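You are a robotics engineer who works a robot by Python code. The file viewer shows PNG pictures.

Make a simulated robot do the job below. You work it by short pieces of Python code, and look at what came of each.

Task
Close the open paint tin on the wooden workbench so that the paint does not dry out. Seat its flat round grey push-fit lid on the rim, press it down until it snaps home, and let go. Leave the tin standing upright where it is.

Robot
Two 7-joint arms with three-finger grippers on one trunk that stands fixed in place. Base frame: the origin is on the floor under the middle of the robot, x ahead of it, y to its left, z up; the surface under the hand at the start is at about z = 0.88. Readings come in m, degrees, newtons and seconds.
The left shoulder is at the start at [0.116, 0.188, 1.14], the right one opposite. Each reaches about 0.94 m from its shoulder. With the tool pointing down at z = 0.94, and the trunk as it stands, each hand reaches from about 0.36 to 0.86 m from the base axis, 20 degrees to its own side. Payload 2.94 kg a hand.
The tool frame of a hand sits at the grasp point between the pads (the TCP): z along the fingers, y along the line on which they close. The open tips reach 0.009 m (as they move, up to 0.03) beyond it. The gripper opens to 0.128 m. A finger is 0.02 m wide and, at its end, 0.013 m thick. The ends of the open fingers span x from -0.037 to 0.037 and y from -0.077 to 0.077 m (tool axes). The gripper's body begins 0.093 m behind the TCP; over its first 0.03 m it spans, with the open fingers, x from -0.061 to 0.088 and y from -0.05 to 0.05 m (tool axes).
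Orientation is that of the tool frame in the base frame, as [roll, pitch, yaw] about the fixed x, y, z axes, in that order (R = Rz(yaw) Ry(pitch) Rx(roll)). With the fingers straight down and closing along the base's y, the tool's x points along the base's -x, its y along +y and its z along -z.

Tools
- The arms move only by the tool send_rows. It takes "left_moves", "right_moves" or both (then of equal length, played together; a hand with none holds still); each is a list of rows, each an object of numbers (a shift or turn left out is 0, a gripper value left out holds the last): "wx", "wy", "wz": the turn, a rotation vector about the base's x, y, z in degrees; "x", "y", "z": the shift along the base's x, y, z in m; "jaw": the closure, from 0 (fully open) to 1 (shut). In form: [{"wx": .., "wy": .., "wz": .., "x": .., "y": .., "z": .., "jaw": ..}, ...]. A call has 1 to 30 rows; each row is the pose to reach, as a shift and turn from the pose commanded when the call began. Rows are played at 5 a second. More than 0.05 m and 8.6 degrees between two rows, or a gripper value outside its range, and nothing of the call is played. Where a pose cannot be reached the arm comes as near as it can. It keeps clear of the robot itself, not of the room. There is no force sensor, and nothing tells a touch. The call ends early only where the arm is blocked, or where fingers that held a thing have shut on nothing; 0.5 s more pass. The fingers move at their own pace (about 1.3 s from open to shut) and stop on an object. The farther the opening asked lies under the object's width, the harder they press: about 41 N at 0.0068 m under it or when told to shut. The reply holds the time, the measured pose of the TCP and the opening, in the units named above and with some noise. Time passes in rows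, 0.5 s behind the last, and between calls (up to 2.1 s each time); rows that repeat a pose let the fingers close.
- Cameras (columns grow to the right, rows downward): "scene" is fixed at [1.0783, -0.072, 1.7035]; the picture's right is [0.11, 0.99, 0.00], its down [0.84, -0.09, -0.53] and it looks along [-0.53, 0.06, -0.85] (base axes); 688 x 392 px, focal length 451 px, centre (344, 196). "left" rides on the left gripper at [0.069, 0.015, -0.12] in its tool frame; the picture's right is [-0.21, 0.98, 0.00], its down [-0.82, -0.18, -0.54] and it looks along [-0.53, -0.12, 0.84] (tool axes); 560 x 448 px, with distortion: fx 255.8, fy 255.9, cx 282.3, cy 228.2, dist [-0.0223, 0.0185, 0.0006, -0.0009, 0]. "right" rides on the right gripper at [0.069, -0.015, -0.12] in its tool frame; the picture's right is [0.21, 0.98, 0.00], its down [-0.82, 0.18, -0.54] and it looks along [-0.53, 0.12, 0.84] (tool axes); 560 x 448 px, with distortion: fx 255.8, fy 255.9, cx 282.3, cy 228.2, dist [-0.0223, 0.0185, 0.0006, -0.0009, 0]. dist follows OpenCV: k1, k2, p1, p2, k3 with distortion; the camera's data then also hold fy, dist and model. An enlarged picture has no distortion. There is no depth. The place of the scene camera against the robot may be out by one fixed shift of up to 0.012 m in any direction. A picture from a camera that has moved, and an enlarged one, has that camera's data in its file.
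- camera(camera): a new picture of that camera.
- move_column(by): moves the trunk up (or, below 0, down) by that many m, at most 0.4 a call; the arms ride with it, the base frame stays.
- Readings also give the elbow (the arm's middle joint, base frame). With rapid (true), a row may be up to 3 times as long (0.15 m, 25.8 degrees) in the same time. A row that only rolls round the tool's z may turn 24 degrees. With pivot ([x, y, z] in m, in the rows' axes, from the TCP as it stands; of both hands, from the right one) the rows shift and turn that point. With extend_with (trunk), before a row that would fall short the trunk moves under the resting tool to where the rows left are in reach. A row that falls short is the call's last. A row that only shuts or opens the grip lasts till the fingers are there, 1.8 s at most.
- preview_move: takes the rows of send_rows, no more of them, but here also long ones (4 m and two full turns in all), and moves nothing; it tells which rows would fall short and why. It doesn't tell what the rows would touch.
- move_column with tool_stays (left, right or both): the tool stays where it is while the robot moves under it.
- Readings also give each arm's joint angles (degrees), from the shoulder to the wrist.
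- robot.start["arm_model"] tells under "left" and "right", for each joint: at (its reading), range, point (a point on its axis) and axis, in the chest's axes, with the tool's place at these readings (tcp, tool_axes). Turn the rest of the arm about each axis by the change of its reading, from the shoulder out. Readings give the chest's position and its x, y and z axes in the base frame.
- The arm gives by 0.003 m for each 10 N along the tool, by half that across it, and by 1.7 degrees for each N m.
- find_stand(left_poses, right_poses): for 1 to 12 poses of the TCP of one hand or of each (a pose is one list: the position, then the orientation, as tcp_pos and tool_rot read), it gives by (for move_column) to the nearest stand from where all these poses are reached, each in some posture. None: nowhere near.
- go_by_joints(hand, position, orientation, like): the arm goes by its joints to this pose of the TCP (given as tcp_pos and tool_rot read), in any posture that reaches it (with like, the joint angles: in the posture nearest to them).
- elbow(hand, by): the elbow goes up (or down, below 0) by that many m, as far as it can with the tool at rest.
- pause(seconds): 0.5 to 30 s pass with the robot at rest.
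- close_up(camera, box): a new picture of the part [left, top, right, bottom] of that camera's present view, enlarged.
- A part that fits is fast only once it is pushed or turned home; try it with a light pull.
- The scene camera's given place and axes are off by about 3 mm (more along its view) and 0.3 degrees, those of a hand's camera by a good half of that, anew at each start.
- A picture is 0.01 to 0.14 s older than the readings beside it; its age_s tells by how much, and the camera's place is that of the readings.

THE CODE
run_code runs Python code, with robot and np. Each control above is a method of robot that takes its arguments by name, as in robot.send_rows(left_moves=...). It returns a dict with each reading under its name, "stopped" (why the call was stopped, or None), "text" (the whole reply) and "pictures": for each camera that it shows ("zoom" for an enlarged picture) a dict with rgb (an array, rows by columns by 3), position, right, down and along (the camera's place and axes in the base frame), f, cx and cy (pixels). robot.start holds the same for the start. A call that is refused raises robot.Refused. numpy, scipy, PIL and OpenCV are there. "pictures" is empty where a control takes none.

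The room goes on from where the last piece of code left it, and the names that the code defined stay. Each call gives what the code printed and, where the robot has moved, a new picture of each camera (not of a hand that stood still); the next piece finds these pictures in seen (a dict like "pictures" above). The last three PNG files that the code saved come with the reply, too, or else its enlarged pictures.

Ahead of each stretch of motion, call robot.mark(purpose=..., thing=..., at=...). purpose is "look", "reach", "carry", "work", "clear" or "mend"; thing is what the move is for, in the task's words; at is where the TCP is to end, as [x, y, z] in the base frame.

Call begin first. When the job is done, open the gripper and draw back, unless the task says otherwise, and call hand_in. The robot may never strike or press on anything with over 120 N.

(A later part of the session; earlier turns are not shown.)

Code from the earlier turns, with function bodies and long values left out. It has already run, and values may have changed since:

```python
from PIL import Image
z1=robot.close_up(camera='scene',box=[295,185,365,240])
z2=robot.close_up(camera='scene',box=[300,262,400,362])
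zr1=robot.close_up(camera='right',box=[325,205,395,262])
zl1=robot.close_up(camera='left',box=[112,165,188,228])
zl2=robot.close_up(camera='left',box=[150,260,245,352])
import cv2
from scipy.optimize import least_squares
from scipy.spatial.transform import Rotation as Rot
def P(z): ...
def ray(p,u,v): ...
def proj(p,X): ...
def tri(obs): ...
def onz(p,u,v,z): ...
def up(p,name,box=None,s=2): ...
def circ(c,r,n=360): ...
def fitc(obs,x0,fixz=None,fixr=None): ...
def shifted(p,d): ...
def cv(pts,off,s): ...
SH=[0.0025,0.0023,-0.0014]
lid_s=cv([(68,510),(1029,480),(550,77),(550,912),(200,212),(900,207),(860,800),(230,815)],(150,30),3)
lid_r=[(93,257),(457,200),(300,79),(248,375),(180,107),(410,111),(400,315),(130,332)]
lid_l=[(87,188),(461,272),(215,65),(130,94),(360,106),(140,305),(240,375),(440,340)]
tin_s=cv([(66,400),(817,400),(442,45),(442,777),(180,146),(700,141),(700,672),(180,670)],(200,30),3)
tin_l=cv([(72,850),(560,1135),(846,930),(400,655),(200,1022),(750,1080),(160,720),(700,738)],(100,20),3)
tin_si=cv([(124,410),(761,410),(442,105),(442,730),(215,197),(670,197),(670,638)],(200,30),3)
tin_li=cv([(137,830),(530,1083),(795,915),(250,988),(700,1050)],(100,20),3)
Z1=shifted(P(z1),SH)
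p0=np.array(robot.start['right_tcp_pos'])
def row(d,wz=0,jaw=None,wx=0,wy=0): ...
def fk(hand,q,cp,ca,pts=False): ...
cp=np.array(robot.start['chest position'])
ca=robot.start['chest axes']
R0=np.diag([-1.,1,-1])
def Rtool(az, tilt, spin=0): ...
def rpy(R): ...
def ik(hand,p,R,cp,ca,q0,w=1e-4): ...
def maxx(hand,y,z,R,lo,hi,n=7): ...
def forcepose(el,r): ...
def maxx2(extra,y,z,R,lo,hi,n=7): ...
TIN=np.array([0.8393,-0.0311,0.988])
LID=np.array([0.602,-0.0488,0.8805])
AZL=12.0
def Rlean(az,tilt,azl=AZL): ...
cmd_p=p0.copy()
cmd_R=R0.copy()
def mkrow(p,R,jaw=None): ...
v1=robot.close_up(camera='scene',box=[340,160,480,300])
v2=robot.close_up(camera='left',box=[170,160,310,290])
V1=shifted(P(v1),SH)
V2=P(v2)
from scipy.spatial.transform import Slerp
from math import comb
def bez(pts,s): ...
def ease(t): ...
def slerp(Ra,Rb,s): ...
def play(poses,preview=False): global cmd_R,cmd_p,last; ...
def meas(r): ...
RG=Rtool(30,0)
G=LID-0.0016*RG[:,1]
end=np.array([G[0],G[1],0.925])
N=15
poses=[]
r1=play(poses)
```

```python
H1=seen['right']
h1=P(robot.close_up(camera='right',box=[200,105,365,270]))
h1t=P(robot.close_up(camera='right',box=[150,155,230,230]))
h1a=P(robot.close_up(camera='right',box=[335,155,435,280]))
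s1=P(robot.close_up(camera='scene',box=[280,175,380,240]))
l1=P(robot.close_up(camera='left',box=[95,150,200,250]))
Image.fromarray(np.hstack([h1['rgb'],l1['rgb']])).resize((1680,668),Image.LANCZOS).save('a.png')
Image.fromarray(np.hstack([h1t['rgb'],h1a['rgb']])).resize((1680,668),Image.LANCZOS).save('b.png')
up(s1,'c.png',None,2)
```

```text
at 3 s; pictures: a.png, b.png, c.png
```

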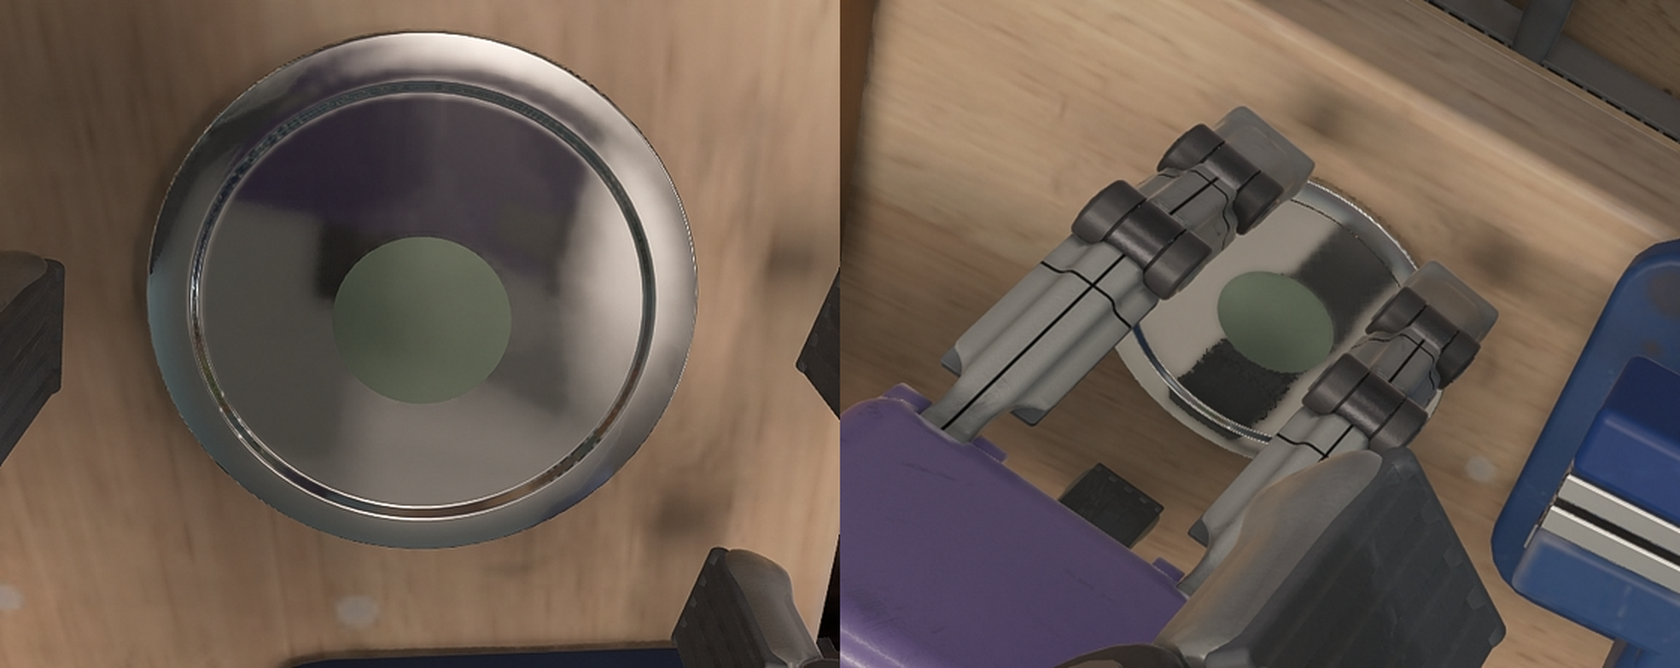

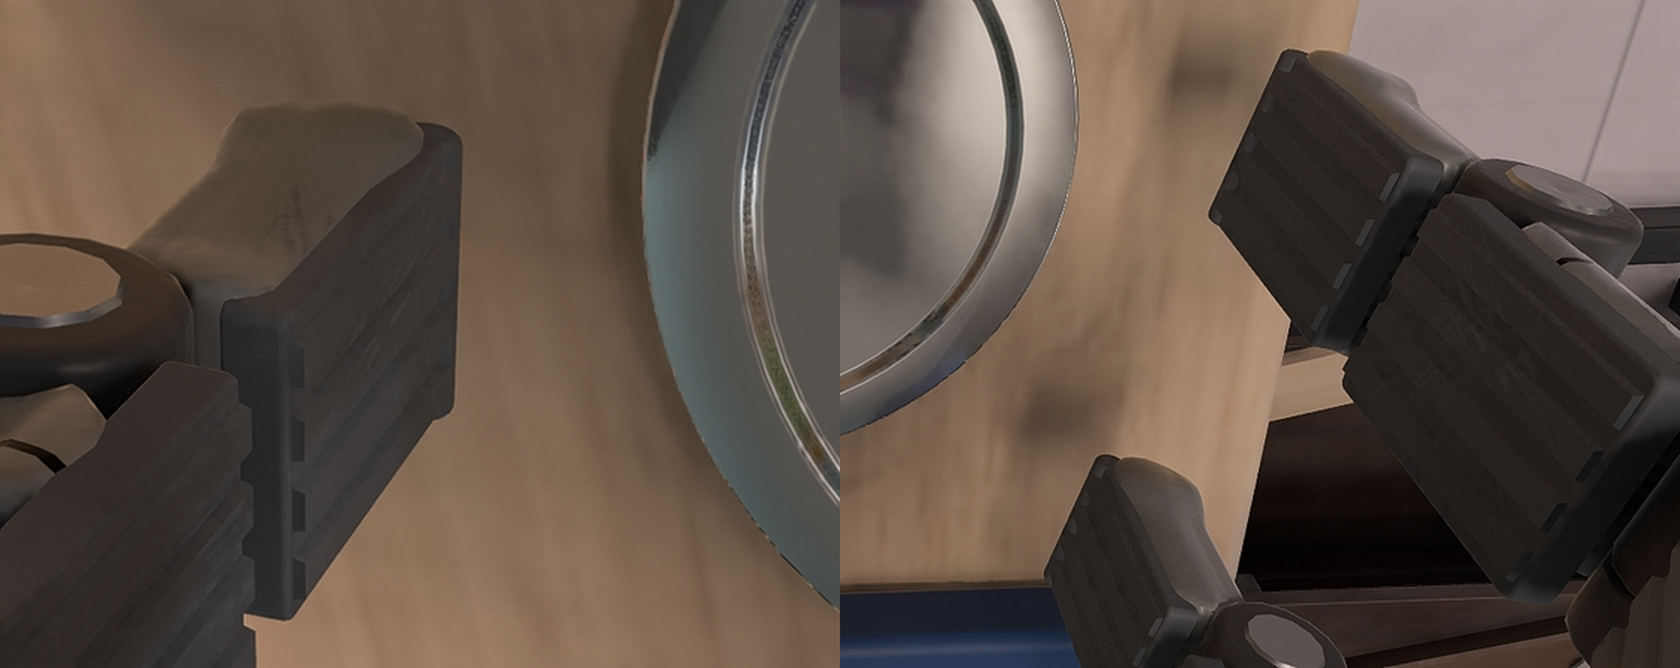

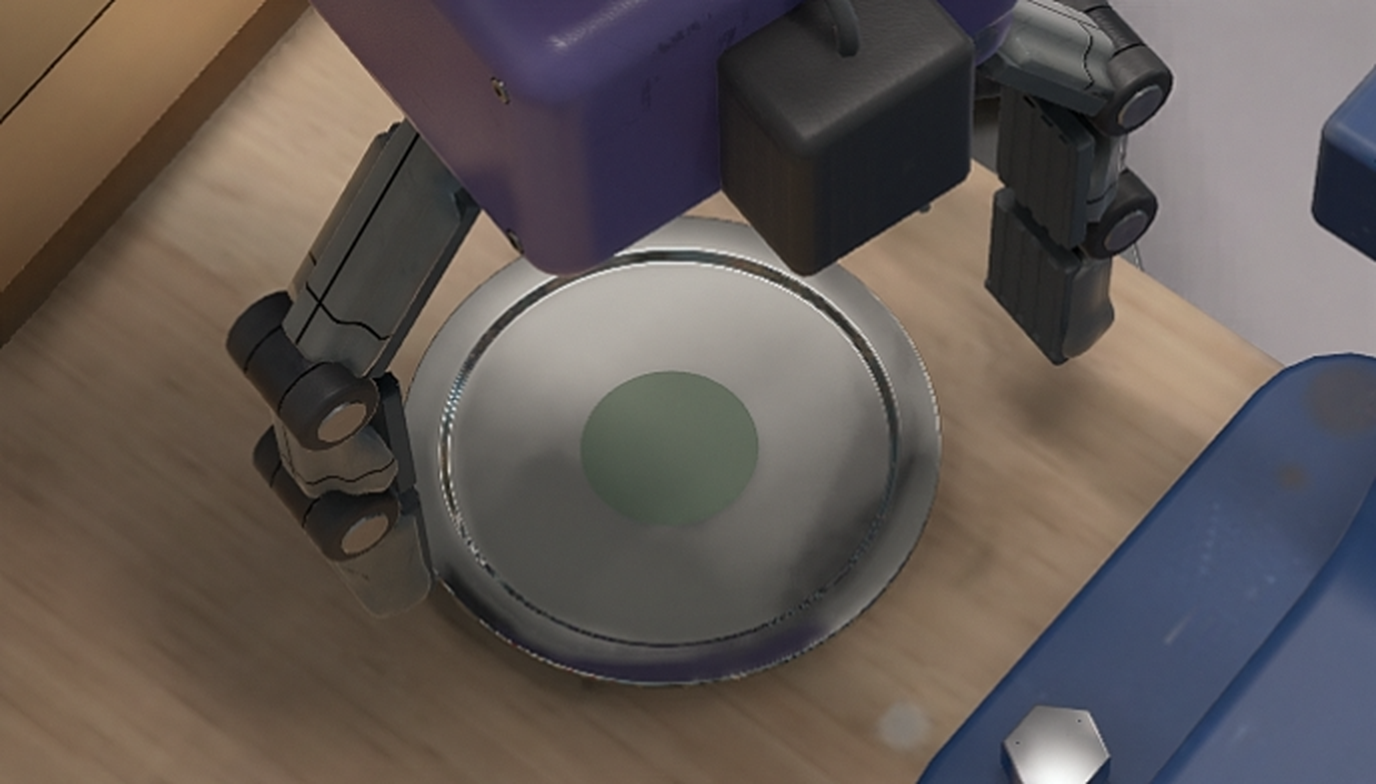

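```python
p1,R1=meas(r1)
def intool(X,p,R): return (R.T@(np.array(X)-p)).round(4)
def ontool(pic,u,v,p,R,axis,val):
    o,d=ray(pic,u,v);o=R.T@(o-p);d=R.T@d
    return (o+d*(val-o[axis])/d[axis]).round(4)
print('cam in tool',intool(h1['position'],p1,R1))
w=0.1065/2
print('thumb',ontool(h1t,463/1.5,130/1.5,p1,R1,1,-w),ontool(h1t,453/1.5,415/1.5,p1,R1,1,-w))
for u,v in ((1283,48),(1207,218),(1098,455),(1043,576)):
    print('finger',ontool(h1a,(u-840)/1.5,v/1.5,p1,R1,1,w))
S1=shifted(s1,SH)
for a,b in (((1098,455),(985,287)),((1043,576),(1057,366))):
    X,e=tri([(h1a,(a[0]-840)/1.5,a[1]/1.5),(S1,b[0]/2,b[1]/2)]);print('B tri',intool(X,p1,R1),e)
for a,b in (((463,130),(1100,462)),((453,415),(1163,507))):
    X,e=tri([(h1t,a[0]/1.5,a[1]/1.5),(l1,(b[0]-840)/1.5,b[1]/1.5)]);print('T tri',intool(X,p1,R1),e)
lid_h=cv([(147,295),(698,285),(422,31),(422,548),(230,103),(620,107),(615,473),(230,473)],(0,0),1.5)
print('lid',fitc([(h1,lid_h),(P(zr1),lid_r),(P(zl1),lid_l),(Z1,lid_s)],[.6,-.05,.885,.047]))
print('lid',fitc([(h1,lid_h),(P(zr1),lid_r)],[.6,-.05,.885,.047]))
print('lid',fitc([(h1,lid_h)],[.6,-.05,.885,.047],fixr=.047))
print('spot',tri([(h1,356/1.5,610/1.5),(P(zr1),309,413),(P(zl1),495,390),(Z1,470,357)]))
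print('spot',tri([(h1,356/1.5,610/1.5),(P(zr1),309,413)]))
g_h=cv([(332,320),(511,318),(422,236),(422,403)],(0,0),1.5)
print('green',fitc([(h1,g_h)],[.6,-.05,.885,.015],fixz=.8794))
# open tips at the start
pS,RS=meas(robot.start);H0=robot.start['pictures']['right']
print(ontool(H0,169,171,pS,RS,1,-.064),ontool(H0,168,204,pS,RS,1,-.064),ontool(H0,418,175,pS,RS,1,.064),ontool(H0,401,205,pS,RS,1,.064))
```

```text
cam in tool [ 0.0694 -0.0163 -0.1218]
thumb [ 0.0113 -0.0532  0.0138] [-0.0087 -0.0532  0.0136]
finger [0.0357 0.0532 0.02  ]
finger [0.0155 0.0532 0.0197]
finger [-0.0188  0.0532  0.0199]
finger [-0.0394  0.0532  0.0199]
B tri [-0.0181  0.0537  0.0186] [array([-0.0005,  0.0008,  0.0004]), array([ 0.0005, -0.0008, -0.0004])]
B tri [-0.0383  0.0537  0.0181] [array([-0.0006,  0.0009,  0.0005]), array([ 0.0006, -0.0009, -0.0005])]
T tri [ 0.0085 -0.0551  0.0203] [array([ 0.0001, -0.    ,  0.    ]), array([-0.0001,  0.    , -0.    ])]
T tri [-0.0112 -0.0543  0.0184] [array([-0.0003,  0.0001, -0.0002]), array([ 0.0003, -0.0001,  0.0002])]
lid (array([ 0.6016, -0.0489,  0.8811,  0.047 ]), np.float64(0.00079))
lid (array([ 0.6023, -0.0488,  0.8796,  0.047 ]), np.float64(0.00062))
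lid (array([ 0.6026, -0.0493,  0.8805,  0.047 ]), np.float64(0.00011))
spot (array([ 0.65900071, -0.01487115,  0.87789627]), [array([-0.0007,  0.0009, -0.    ]), array([ 0.0009, -0.0001,  0.0005]), array([-0.0008, -0.0004, -0.0001]), array([ 0.0007, -0.0003, -0.0004])])
spot (array([ 0.65898199, -0.01521538,  0.87758402]), [array([-0.0008,  0.0005, -0.0003]), array([ 0.0008, -0.0005,  0.0003])])
green (array([ 0.6027, -0.0494, -2.3265,  0.0155]), np.float64(1e-05))
[ 0.0064 -0.064   0.0155] [-0.0134 -0.064   0.0131] [0.0376 0.064  0.0023] [0.0196 0.064  0.0033]
at 3 s; pictures: none, as the robot has not moved
```

```python
st=cmd_p.copy(); end=np.array([st[0]-0.0006,st[1]-0.0016,0.9005])
poses=[(st+(end-st)*np.array([ease(i/3),ease(i/3),ease(i/5)]),RG,0.17) for i in range(1,6)]
poses+=[(end,RG,0.322)]
robot.mark(purpose='reach',thing='lid',at=[float(x) for x in end])
r2=play(poses)
h2=P(robot.close_up(camera='right',box=[150,85,420,290]))
s2=P(robot.close_up(camera='scene',box=[280,175,380,245]))
up(h2,'a.png',None,2);up(s2,'b.png',None,2)
```

```text
time_s: 5.4
left_tcp_pos: [0.5196, 0.2205, 1.1876]
left_tool_rot: [-179.9, 0.0, 180.0]
left_gripper_width: 0.1279
left_joint angles: [137.2, 82.8, -64.7, 100.5, 116.3, -115.2, 56.2]
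left_elbow: [0.3277, 0.451, 1.2685]
right_tcp_pos: [0.6011, -0.0507, 0.9037]
right_tool_rot: [-179.9, 0.2, -150.1]
right_gripper_width: 0.0955
right_joint angles: [116.4, 57.0, -75.9, 98.6, -87.0, 87.8, -142.3]
right_elbow: [0.4456, -0.3493, 1.1522]
right joints allow a turn about the tool's z of: [190.0, -30.0]
trunk travel left (down, up): [-0.333, 0.214]
chest position: [0.0666, -0.0007, 1.1278]
chest axes: [[0.8397, -0.0001, -0.5431], [0.0, 1.0, -0.0001], [0.5431, 0.0001, 0.8397]]
cmd [ 0.6022 -0.0518  0.9005] [ 180.    0. -150.]
at 5 s; pictures: scene, right, a.png, b.png
```

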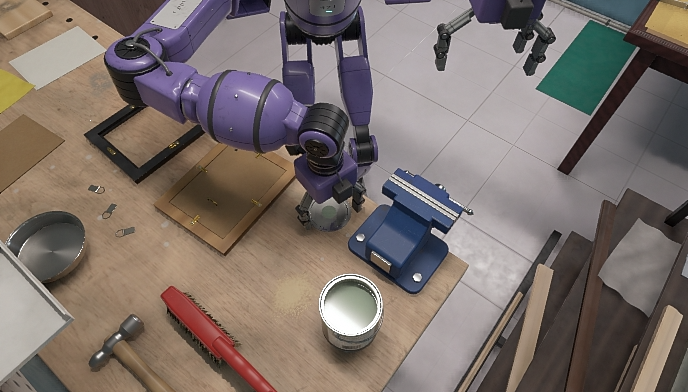

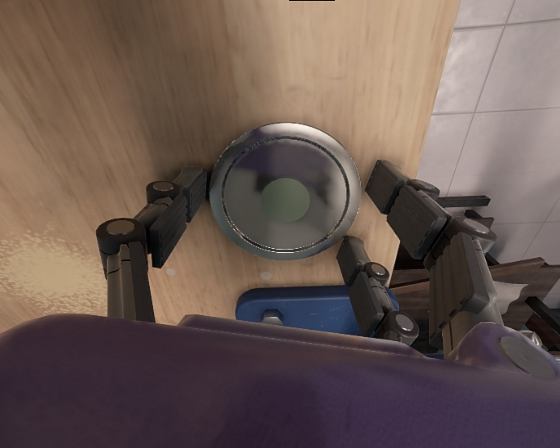

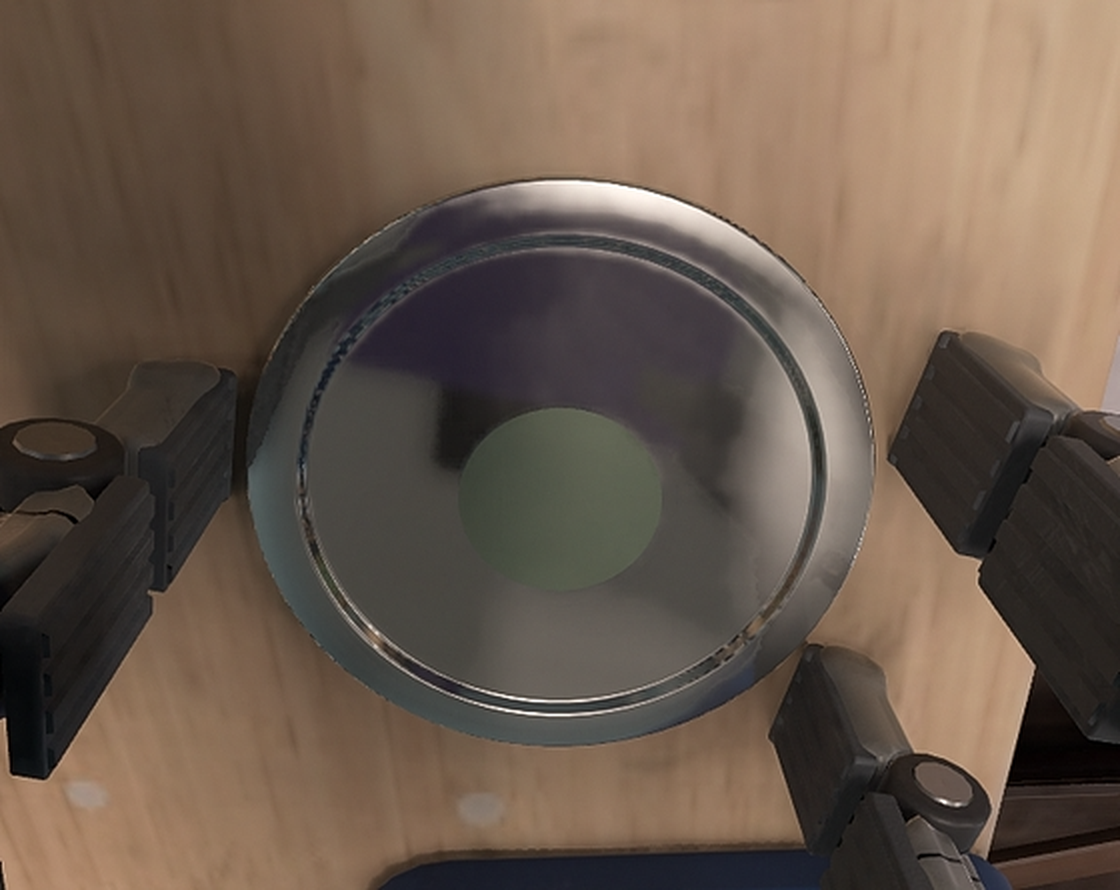

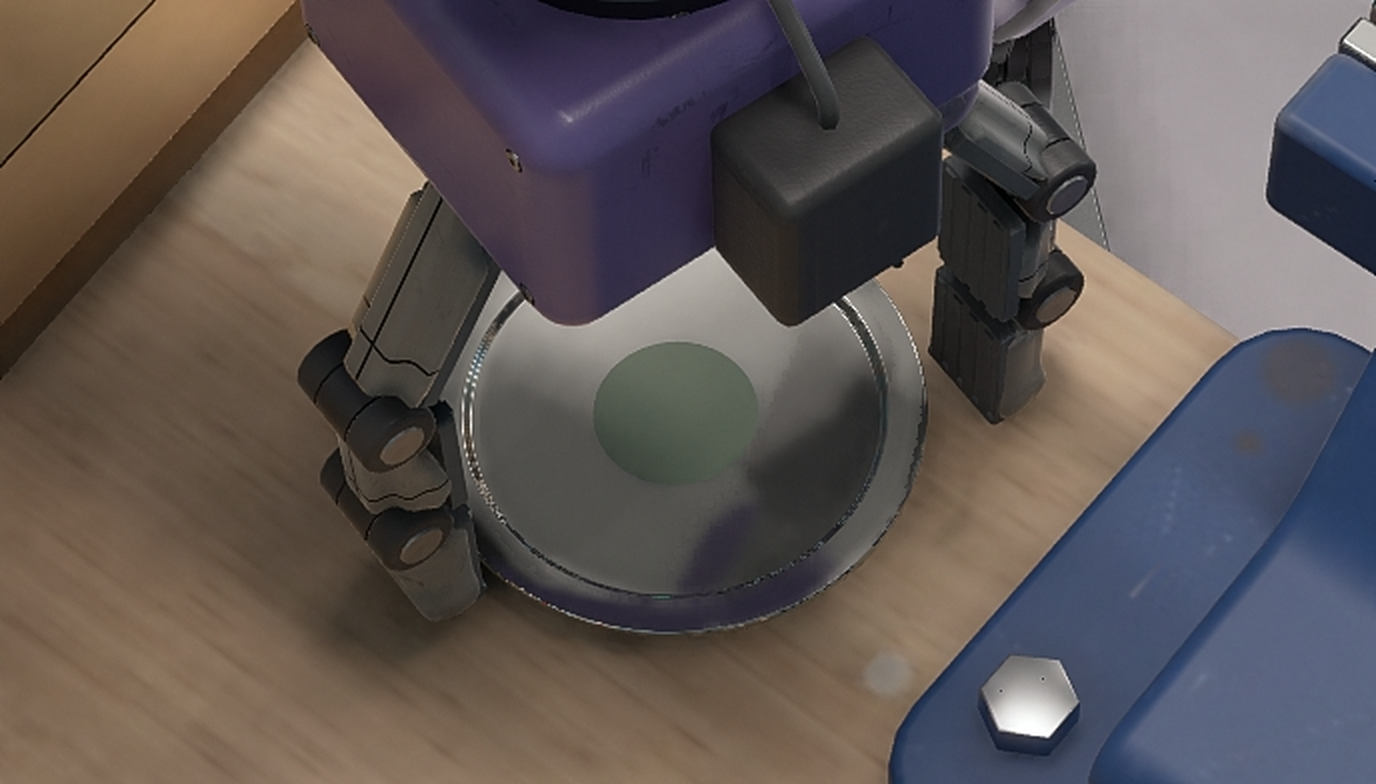

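```python
def camtcp(pic,R): return pic['position']-R@np.array([0.069,-0.015,-0.12])
print('cam tcp start',camtcp(H0,R0),'r1',camtcp(h1,RG),'r2',camtcp(h2,RG))
for r in (robot.start,r1,r2):
    print(fk('right',r['right_joint angles'],cp,ca)[0].round(4), r['right_tcp_pos'])
for i in range(4):
    c=robot.camera(camera='right'); print({k:v for k,v in c.items() if k.startswith('right_t') or k in('time_s','right_gripper_width')},c['pictures']['right']['position'])
lid_h2=cv([(247,475),(876,465),(560,178),(560,747),(340,258),(780,255),(780,663),(340,663)],(0,0),2)
print('lid',fitc([(h2,lid_h2)],[.6,-.05,.885,.047],fixr=.047))
print('lid',fitc([(h2,lid_h2),(h1,lid_h)],[.6,-.05,.885,.047]))
```

```text
cam tcp start [ 0.4199 -0.2493  1.1882] r1 [ 0.60235575 -0.04970962  0.9263    ] r2 [ 0.60135575 -0.05000962  0.9035    ]
[ 0.4189 -0.251   1.187 ] [0.4195, -0.2509, 1.1876]
[ 0.6011 -0.0496  0.9247] [0.6021, -0.0485, 0.9245]
[ 0.6008 -0.051   0.9025] [0.6011, -0.0507, 0.9037]
{} [ 0.5491 -0.0975  1.0235]
{} [ 0.5491 -0.0975  1.0235]
{} [ 0.5491 -0.0975  1.0235]
{} [ 0.5491 -0.0975  1.0235]
lid (array([ 0.6018, -0.0475,  0.8803,  0.047 ]), np.float64(0.00017))
lid (array([ 0.6002, -0.0503,  0.8862,  0.0452]), np.float64(0.00067))
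at 5 s; pictures: none, as the robot has not moved
```

```python
def green(p,z):
    a=cv2.GaussianBlur(p['rgb'].astype(np.float32),(0,0),1.2)
    g=(a[...,1]-0.5*(a[...,0]+a[...,2]))/(a.mean(2)+5)
    m=(g>0.07).astype(np.uint8)
    n,lab,stt,cen=cv2.connectedComponentsWithStats(m)
    k=1+np.argmax(stt[1:,4])
    c=max(cv2.findContours((lab==k).astype(np.uint8),cv2.RETR_EXTERNAL,cv2.CHAIN_APPROX_NONE)[0],key=len)[:,0]+0.5
    X=np.array([onz(p,u,v,z) for u,v in c])
    s=least_squares(lambda x:np.hypot(X[:,0]-x[0],X[:,1]-x[1])-x[2],[X[:,0].mean(),X[:,1].mean(),.0155],loss='soft_l1',f_scale=2e-4,x_scale=1e-3)
    return s.x.round(4)
s3=P(robot.close_up(camera='scene',box=[280,175,380,245]))
for p in (P(z1),s1,s2,s3): print(green(shifted(p,SH),.8794))
h3t=P(robot.close_up(camera='right',box=[175,155,245,220]))
h3a=P(robot.close_up(camera='right',box=[320,150,420,270]))
l3=P(robot.close_up(camera='left',box=[105,155,195,235]))
Image.fromarray(np.hstack([h3t['rgb'],h3a['rgb']])).resize((1680,668),Image.LANCZOS).save('a.png')
up(l3,'b.png',None,2)
```

```text
[ 0.6004 -0.0486  0.0152]
[ 0.6006 -0.0486  0.0152]
[ 0.6001 -0.0476  0.0152]
[ 0.6001 -0.0476  0.0152]
at 5 s; pictures: a.png, b.png
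```

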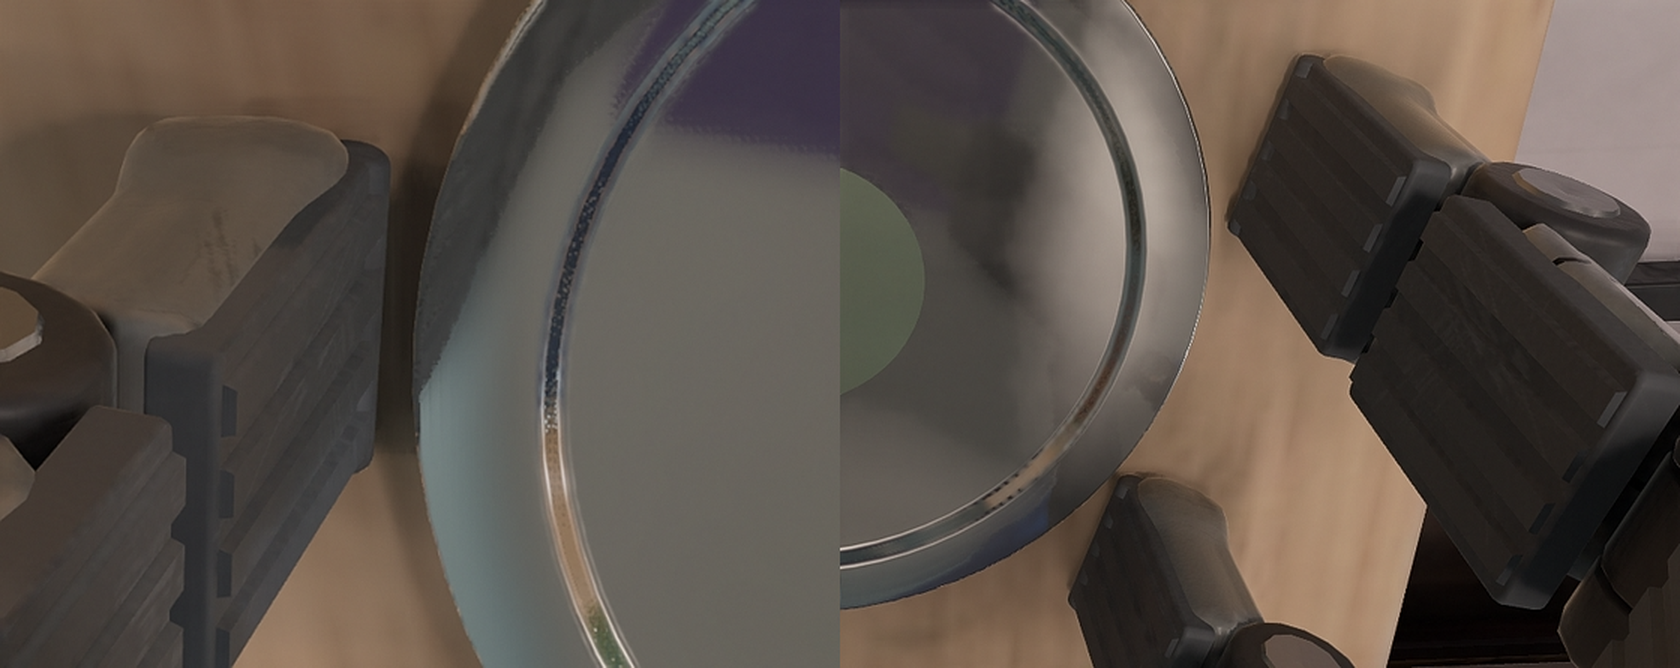

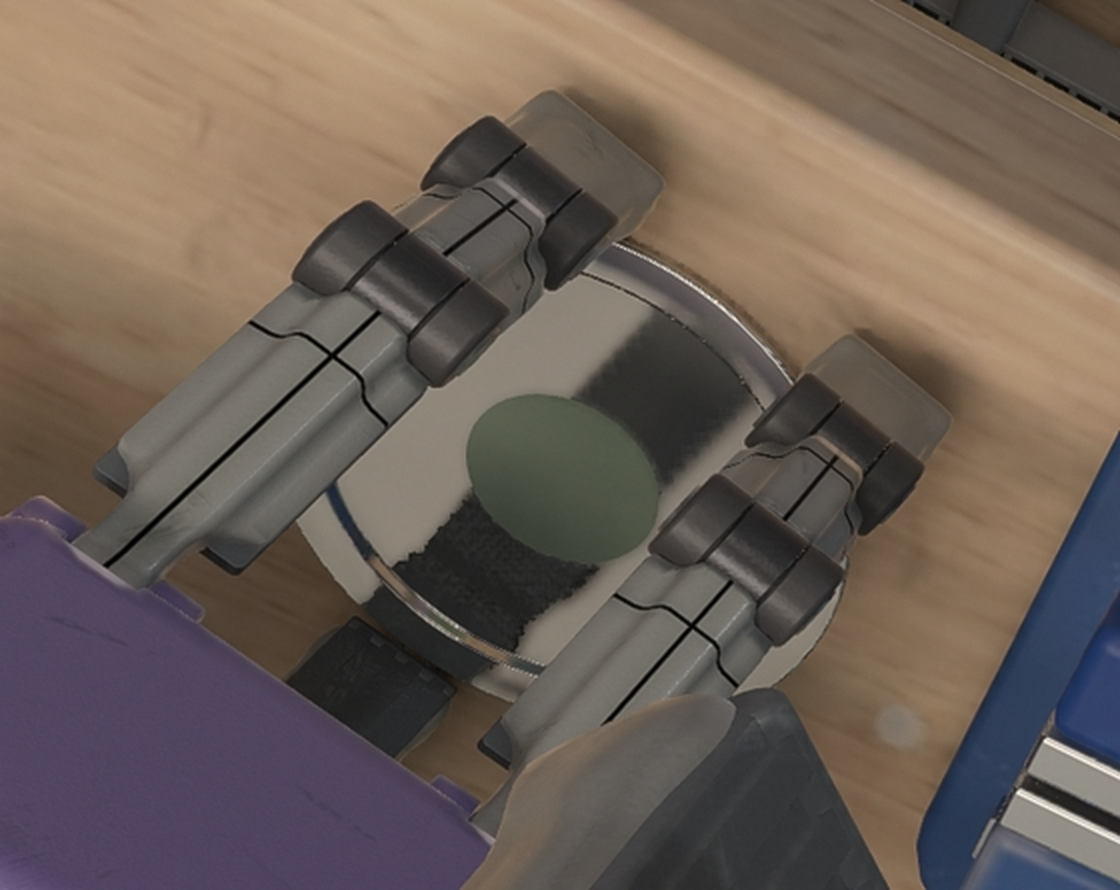

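```python
st=cmd_p.copy(); end=st+[0.003,0,0.05]
poses=[(st+(end-st)*np.array([s*s,0,s]),RG) for s in (0.06,0.16,0.42,0.78,1.0)]
robot.mark(purpose='carry',thing='lid',at=[0.835,-0.033,1.022])
r3=play(poses)
h4=P(robot.close_up(camera='right',box=[150,85,420,290]))
s4=P(robot.close_up(camera='scene',box=[275,160,380,235]))
l4=P(robot.close_up(camera='left',box=[85,165,190,255]))
up(h4,'a.png',None,2);up(s4,'b.png',None,2);up(l4,'c.png',None,2)
```

```text
time_s: 6.9
left_tcp_pos: [0.5201, 0.2204, 1.1875]
left_tool_rot: [-179.9, 0.0, 180.0]
left_gripper_width: 0.1279
left_joint angles: [137.2, 82.8, -64.7, 100.4, 116.3, -115.2, 56.2]
left_elbow: [0.3277, 0.451, 1.2685]
right_tcp_pos: [0.6053, -0.0512, 0.95]
right_tool_rot: [-179.9, 0.1, -150.1]
right_gripper_width: 0.0955
right_joint angles: [117.5, 57.0, -69.9, 97.2, -85.4, 94.3, -143.0]
right_elbow: [0.4465, -0.347, 1.1585]
right joints allow a turn about the tool's z of: [70.0, -20.0]
trunk travel left (down, up): [-0.333, 0.214]
chest position: [0.0671, -0.001, 1.1278]
chest axes: [[0.8394, 0.0, -0.5435], [0.0, 1.0, 0.0], [0.5435, 0.0, 0.8394]]
cmd [ 0.6052 -0.0518  0.9505] [ 180.    0. -150.]
at 7 s; pictures: scene, right, a.png, b.png, c.png
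```

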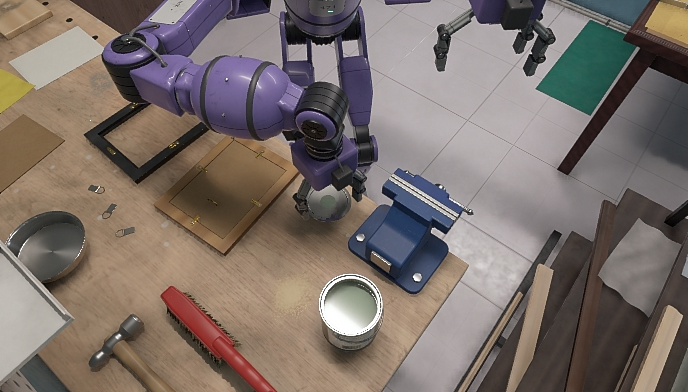

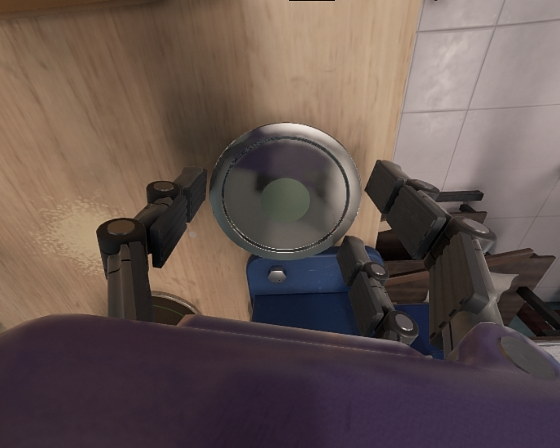

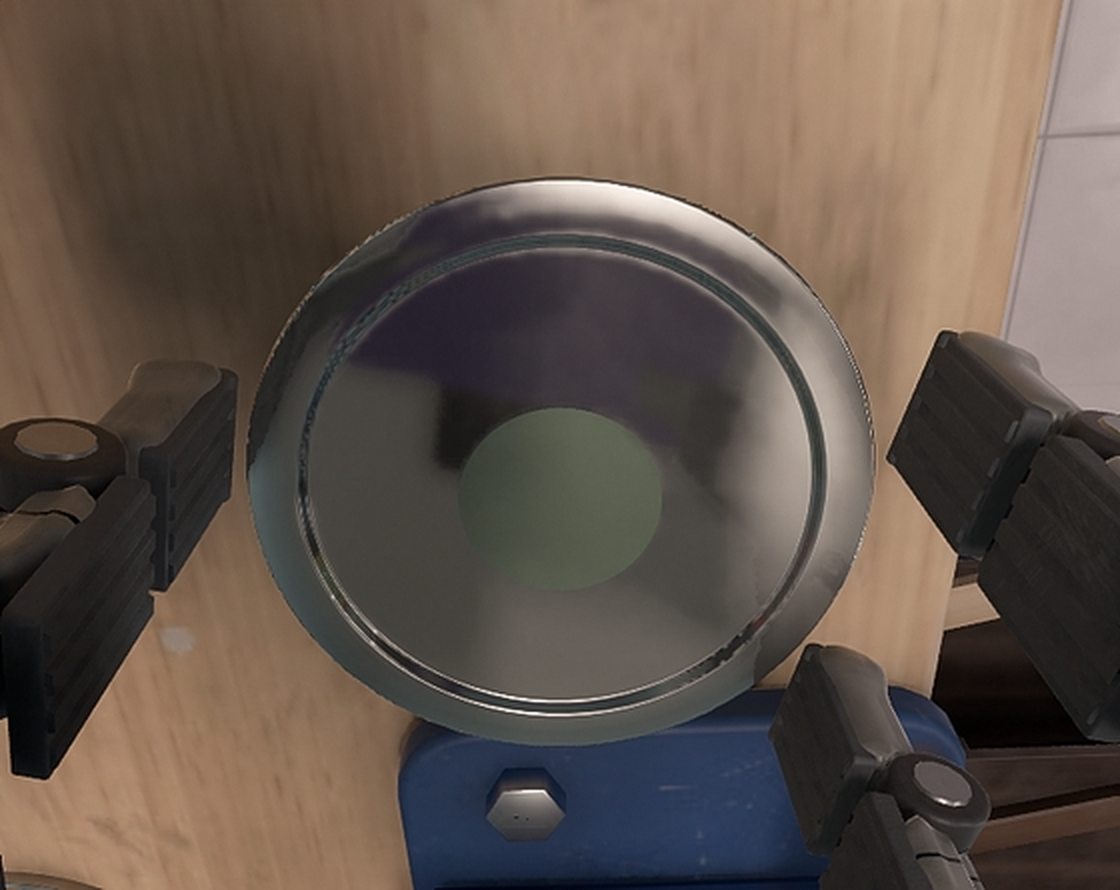

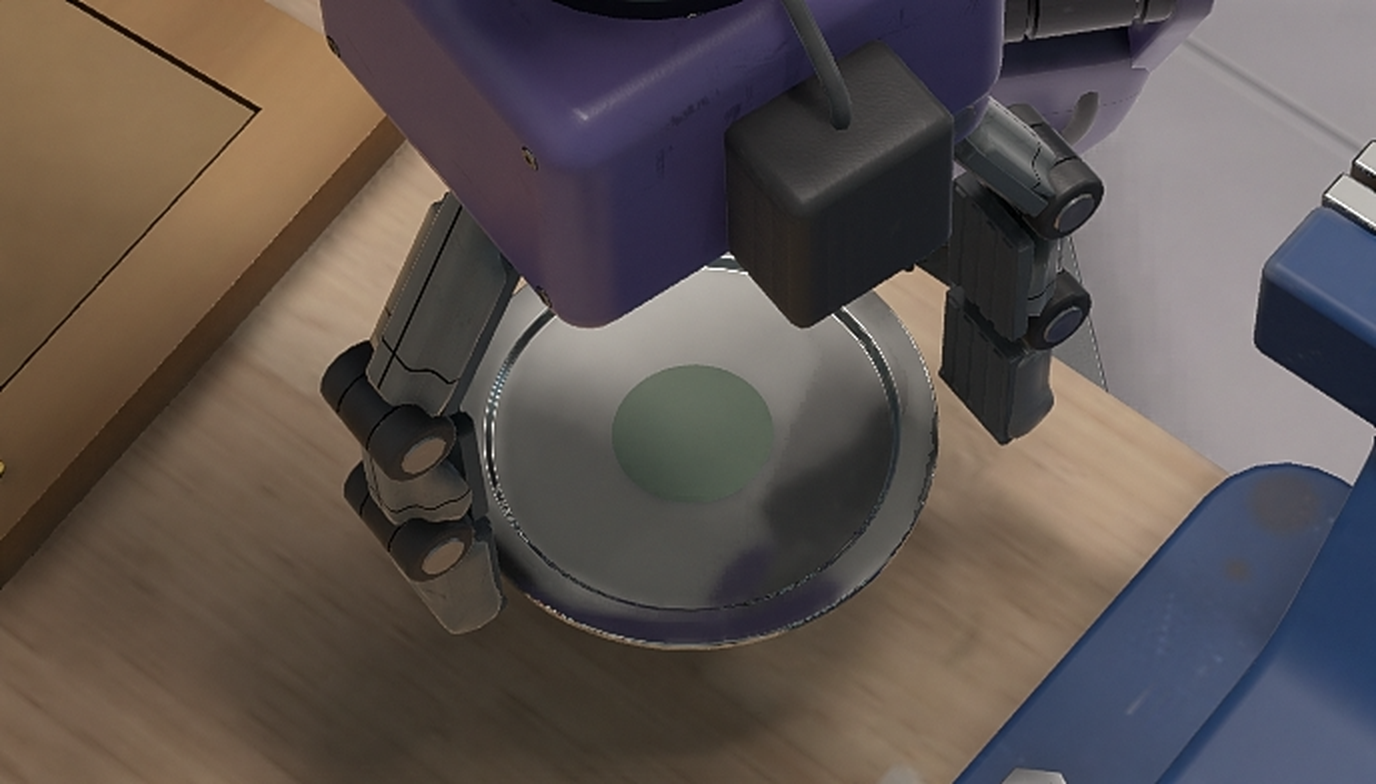

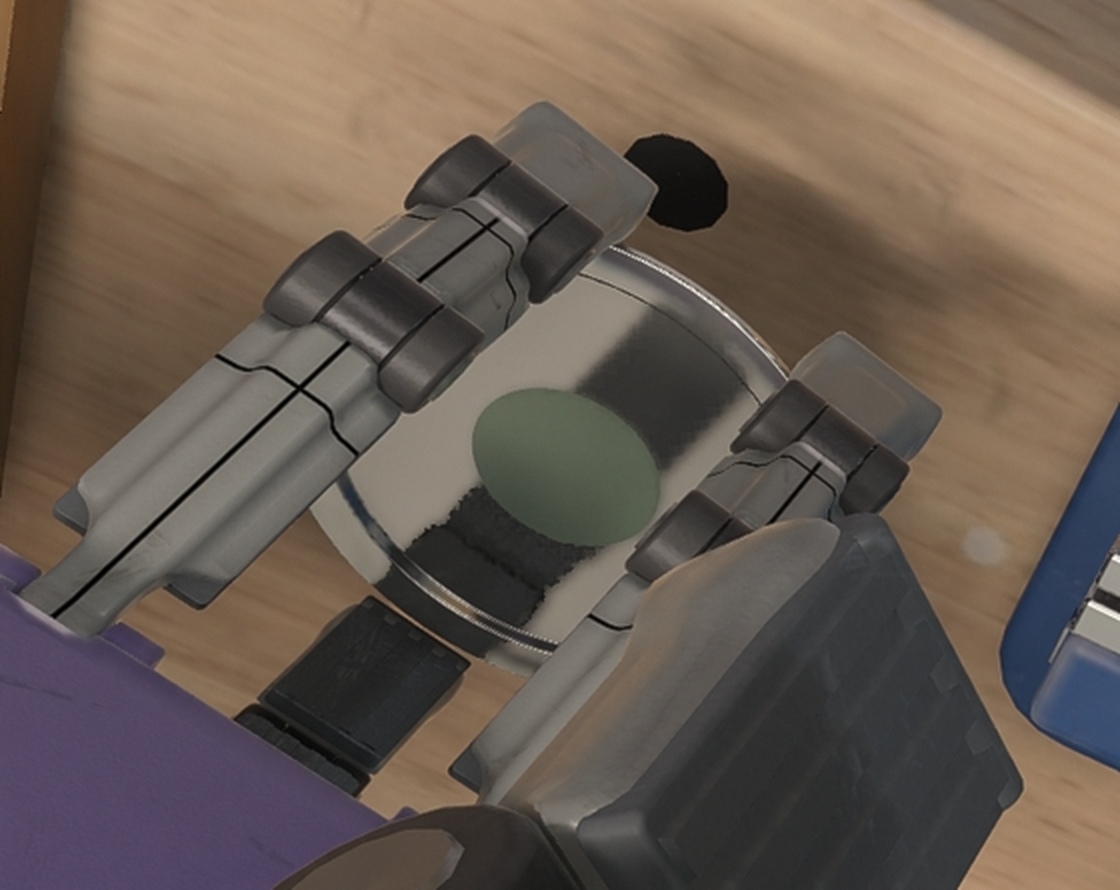

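```python
ts=P(robot.close_up(camera='scene',box=[310,268,392,342]))
tl=P(robot.close_up(camera='left',box=[158,290,232,350]))
print(fitc([(shifted(P(z2),SH),tin_s)],[.83,-.03,1.0,.05],fixz=.9885),fitc([(P(zl2),tin_l)],[.83,-.03,1.0,.05],fixz=.9885))
print(fitc([(shifted(P(z2),SH),tin_si)],[.83,-.03,1.0,.05],fixz=.985),fitc([(P(zl2),tin_li)],[.83,-.03,1.0,.05],fixz=.985))
def overlay(p,curves,name,s=2):
    im=np.array(Image.fromarray(p['rgb']).resize((p['rgb'].shape[1]*s,p['rgb'].shape[0]*s),Image.LANCZOS))
    for X,col in curves:
        for u,v in proj(p,X)*s: cv2.circle(im,(int(u),int(v)),1,col,-1)
    Image.fromarray(im).save(name)
cs=[(circ([.8392,-.0311,.9885],.0515,90),(255,0,0)),(circ([.8392,-.0311,.985],.0443,90),(0,0,255))]
overlay(shifted(ts,SH),cs,'a.png');overlay(tl,cs,'b.png')
LT=np.array([0,0.0016,0.0255])   # lid underside centre in tool
RH=Rlean(0,12.5); CH=np.array([0.8385,-0.0313,1.016]); end=CH-RH@LT
N=16;poses=[];st=cmd_p.copy()
for i in range(1,N+1):
    s=1-(1-ease(i/N))**1.15
    poses.append((bez([st,st+[0.01,-0.015,0.13],[0.74,-0.06,1.085],end],s),slerp(RG,RH,ease((s-0.2)/0.7))))
print(np.round([p[0] for p in poses],3));print(play(poses,True))
```

```text
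(array([ 0.839 , -0.0313,  0.9908,  0.0519]), np.float64(0.00028)) (array([ 0.8393, -0.031 ,  0.9952,  0.0511]), np.float64(0.00084))
(array([ 0.8395, -0.0311,  0.9987,  0.0444]), np.float64(0.00016)) (array([ 0.8393, -0.0311,  0.9901,  0.0441]), np.float64(0.001))
[[ 0.606 -0.052  0.955]
 [ 0.607 -0.054  0.969]
 [ 0.612 -0.056  0.988]
 [ 0.621 -0.058  1.008]
 [ 0.634 -0.059  1.028]
 [ 0.653 -0.06   1.045]
 [ 0.675 -0.059  1.057]
 [ 0.701 -0.057  1.064]
 [ 0.728 -0.054  1.066]
 [ 0.755 -0.051  1.064]
 [ 0.779 -0.047  1.06 ]
 [ 0.799 -0.042  1.054]
 [ 0.815 -0.039  1.049]
 [ 0.826 -0.036  1.044]
 [ 0.832 -0.034  1.042]
 [ 0.833 -0.034  1.041]]
right hand would fall short: row 12, 13, 14, 15, 16 (row 12: the arm would meet the robot's body; short by 0.02 m and 1.0 degrees; the last pose is in reach with the trunk moved by 0.05 m; with extend_with the robot looks for a place from which the rows are in reach)
at 7 s; pictures: scene, a.png, b.png
```

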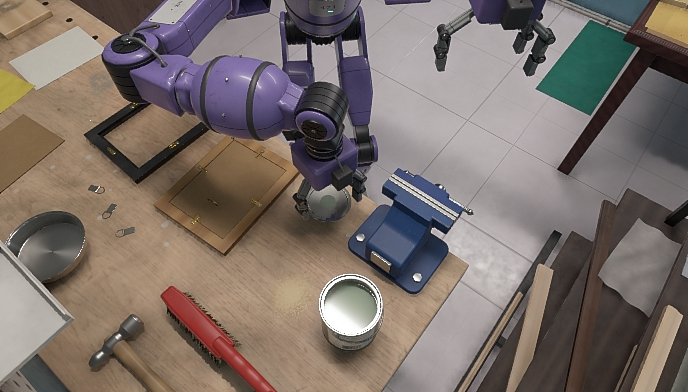

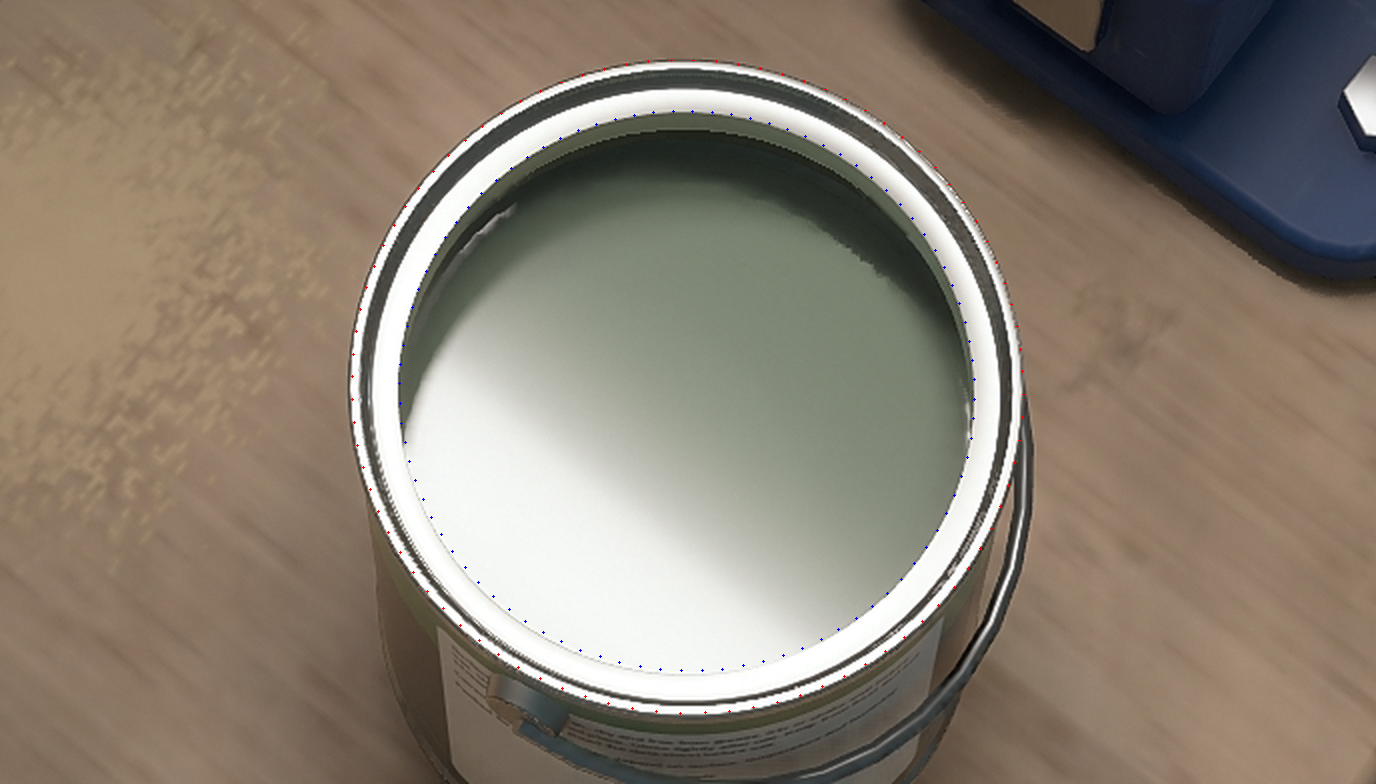

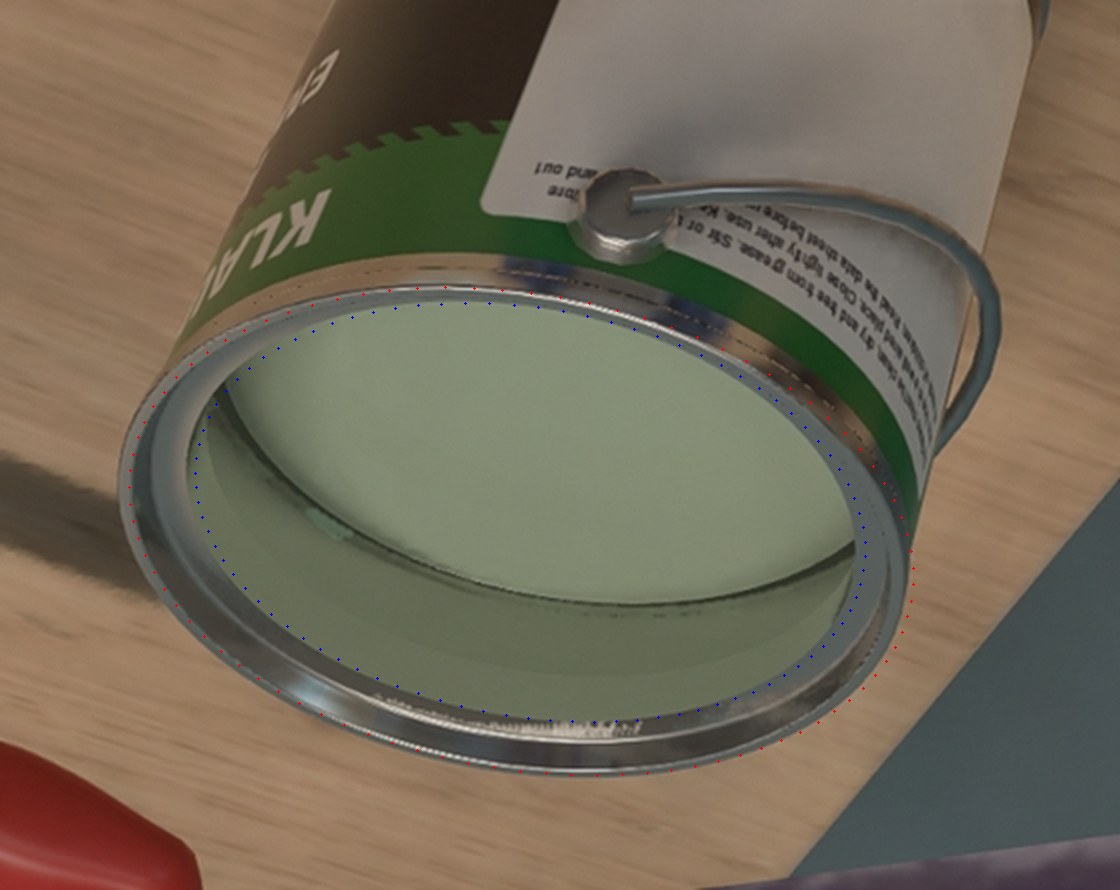

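```python
def carry(az,th,zh,tf,zc=1.07,N=16,full=True):
    RH=Rlean(az,th); end=np.array([0.8385,-0.0313,zh])-RH@LT
    poses=[];st=cmd_p.copy()
    for i in range(1,N+1):
        s=1-(1-ease(i/N))**1.15
        poses.append((bez([st,st+[0.01,-0.015,0.12],[0.74,-0.06,zc],end],s),slerp(RG,RH,ease((s-0.2)/0.65))))
    if full:
        RF=Rlean(az,tf); e2=np.array([0.8392,-0.0311,0.987+0.047*np.sin(np.radians(tf))])-RF@LT
        for i in range(1,7):
            s=ease(i/6);poses.append((end+(e2-end)*s,slerp(RH,RF,s)))
    return poses
for az in (0,-15):
  for th,zh,tf in ((12.5,1.008,10.5),(14,1.010,11),(16,1.014,11),(16,1.014,13),(20,1.018,15)):
    print(az,th,zh,tf,play(carry(az,th,zh,tf),True)[:260])
```

```text
0 12.5 1.008 10.5 right hand would fall short: row 11, 14, 15, 16, 17, 18, 19, 20, 21, 22 (row 11: the arm would meet the robot's body; short by 0.012 m and 1.0 degrees; no clear posture reaches the last pose from here; it does with the tool turned by [10.0, -11.0, 1.0] degrees
0 14 1.01 11 right hand would fall short: row 12, 15, 16, 17, 18, 19, 20, 21, 22 (row 12: the arm would meet the robot's body; short by 0.008 m and 0.0 degrees; the last pose is in reach with the trunk moved by 0.05 m; with extend_with the robot looks for a place from whic
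0 16 1.014 11 right hand would fall short: row 12, 18, 19, 20, 21, 22 (row 12: the arm would meet the robot's body; short by 0.011 m and 0.0 degrees; the last pose is in reach with the trunk moved by 0.05 m; with extend_with the robot looks for a place from which the rows a
0 16 1.014 13 right hand would fall short: row 12, 20, 21, 22 (row 12: the arm would meet the robot's body; short by 0.011 m and 0.0 degrees; the last pose is in reach with the trunk moved by 0.05 m; with extend_with the robot looks for a place from which the rows are in re
0 20 1.018 15 right hand would fall short: row 14 (row 14: the arm would meet the robot's body; short by 0.011 m and 0.0 degrees; another posture of the arm reaches the last pose; with extend_with the robot looks for a place from which the rows are in reach)
-15 12.5 1.008 10.5 right hand would fall short: row 11, 14, 15, 16, 17, 18, 19, 20, 21, 22 (row 11: the arm would meet the robot's body; short by 0.011 m and 2.0 degrees; no clear posture reaches the last pose from here; it does with the tool turned by [7.0, -13.0, 1.0] degrees 
-15 14 1.01 11 right hand would fall short: row 12, 14, 15, 16, 17, 18, 19, 20, 21, 22 (row 12: the arm would meet the robot's body; short by 0.022 m and 0.0 degrees; the last pose is in reach with the trunk moved by 0.05 m; with extend_with the robot looks for a place from 
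-15 16 1.014 11 right hand would fall short: row 13, 19, 20, 21, 22 (row 13: the arm would meet the robot's body; short by 0.008 m and 0.0 degrees; the last pose is in reach with the trunk moved by 0.05 m; with extend_with the robot looks for a place from which the rows are i
-15 16 1.014 13 right hand would fall short: row 13, 20, 21, 22 (row 13: the arm would meet the robot's body; short by 0.008 m and 0.0 degrees; the last pose is in reach with the trunk moved by 0.05 m; with extend_with the robot looks for a place from which the rows are in re
-15 20 1.018 15 right hand would fall short: row 20 (row 20: the arm would meet the robot's body; short by 0.004 m and 1.0 degrees; another posture of the arm reaches the last pose; with extend_with the robot looks for a place from which the rows are in reach)
at 7 s; pictures: scene
```

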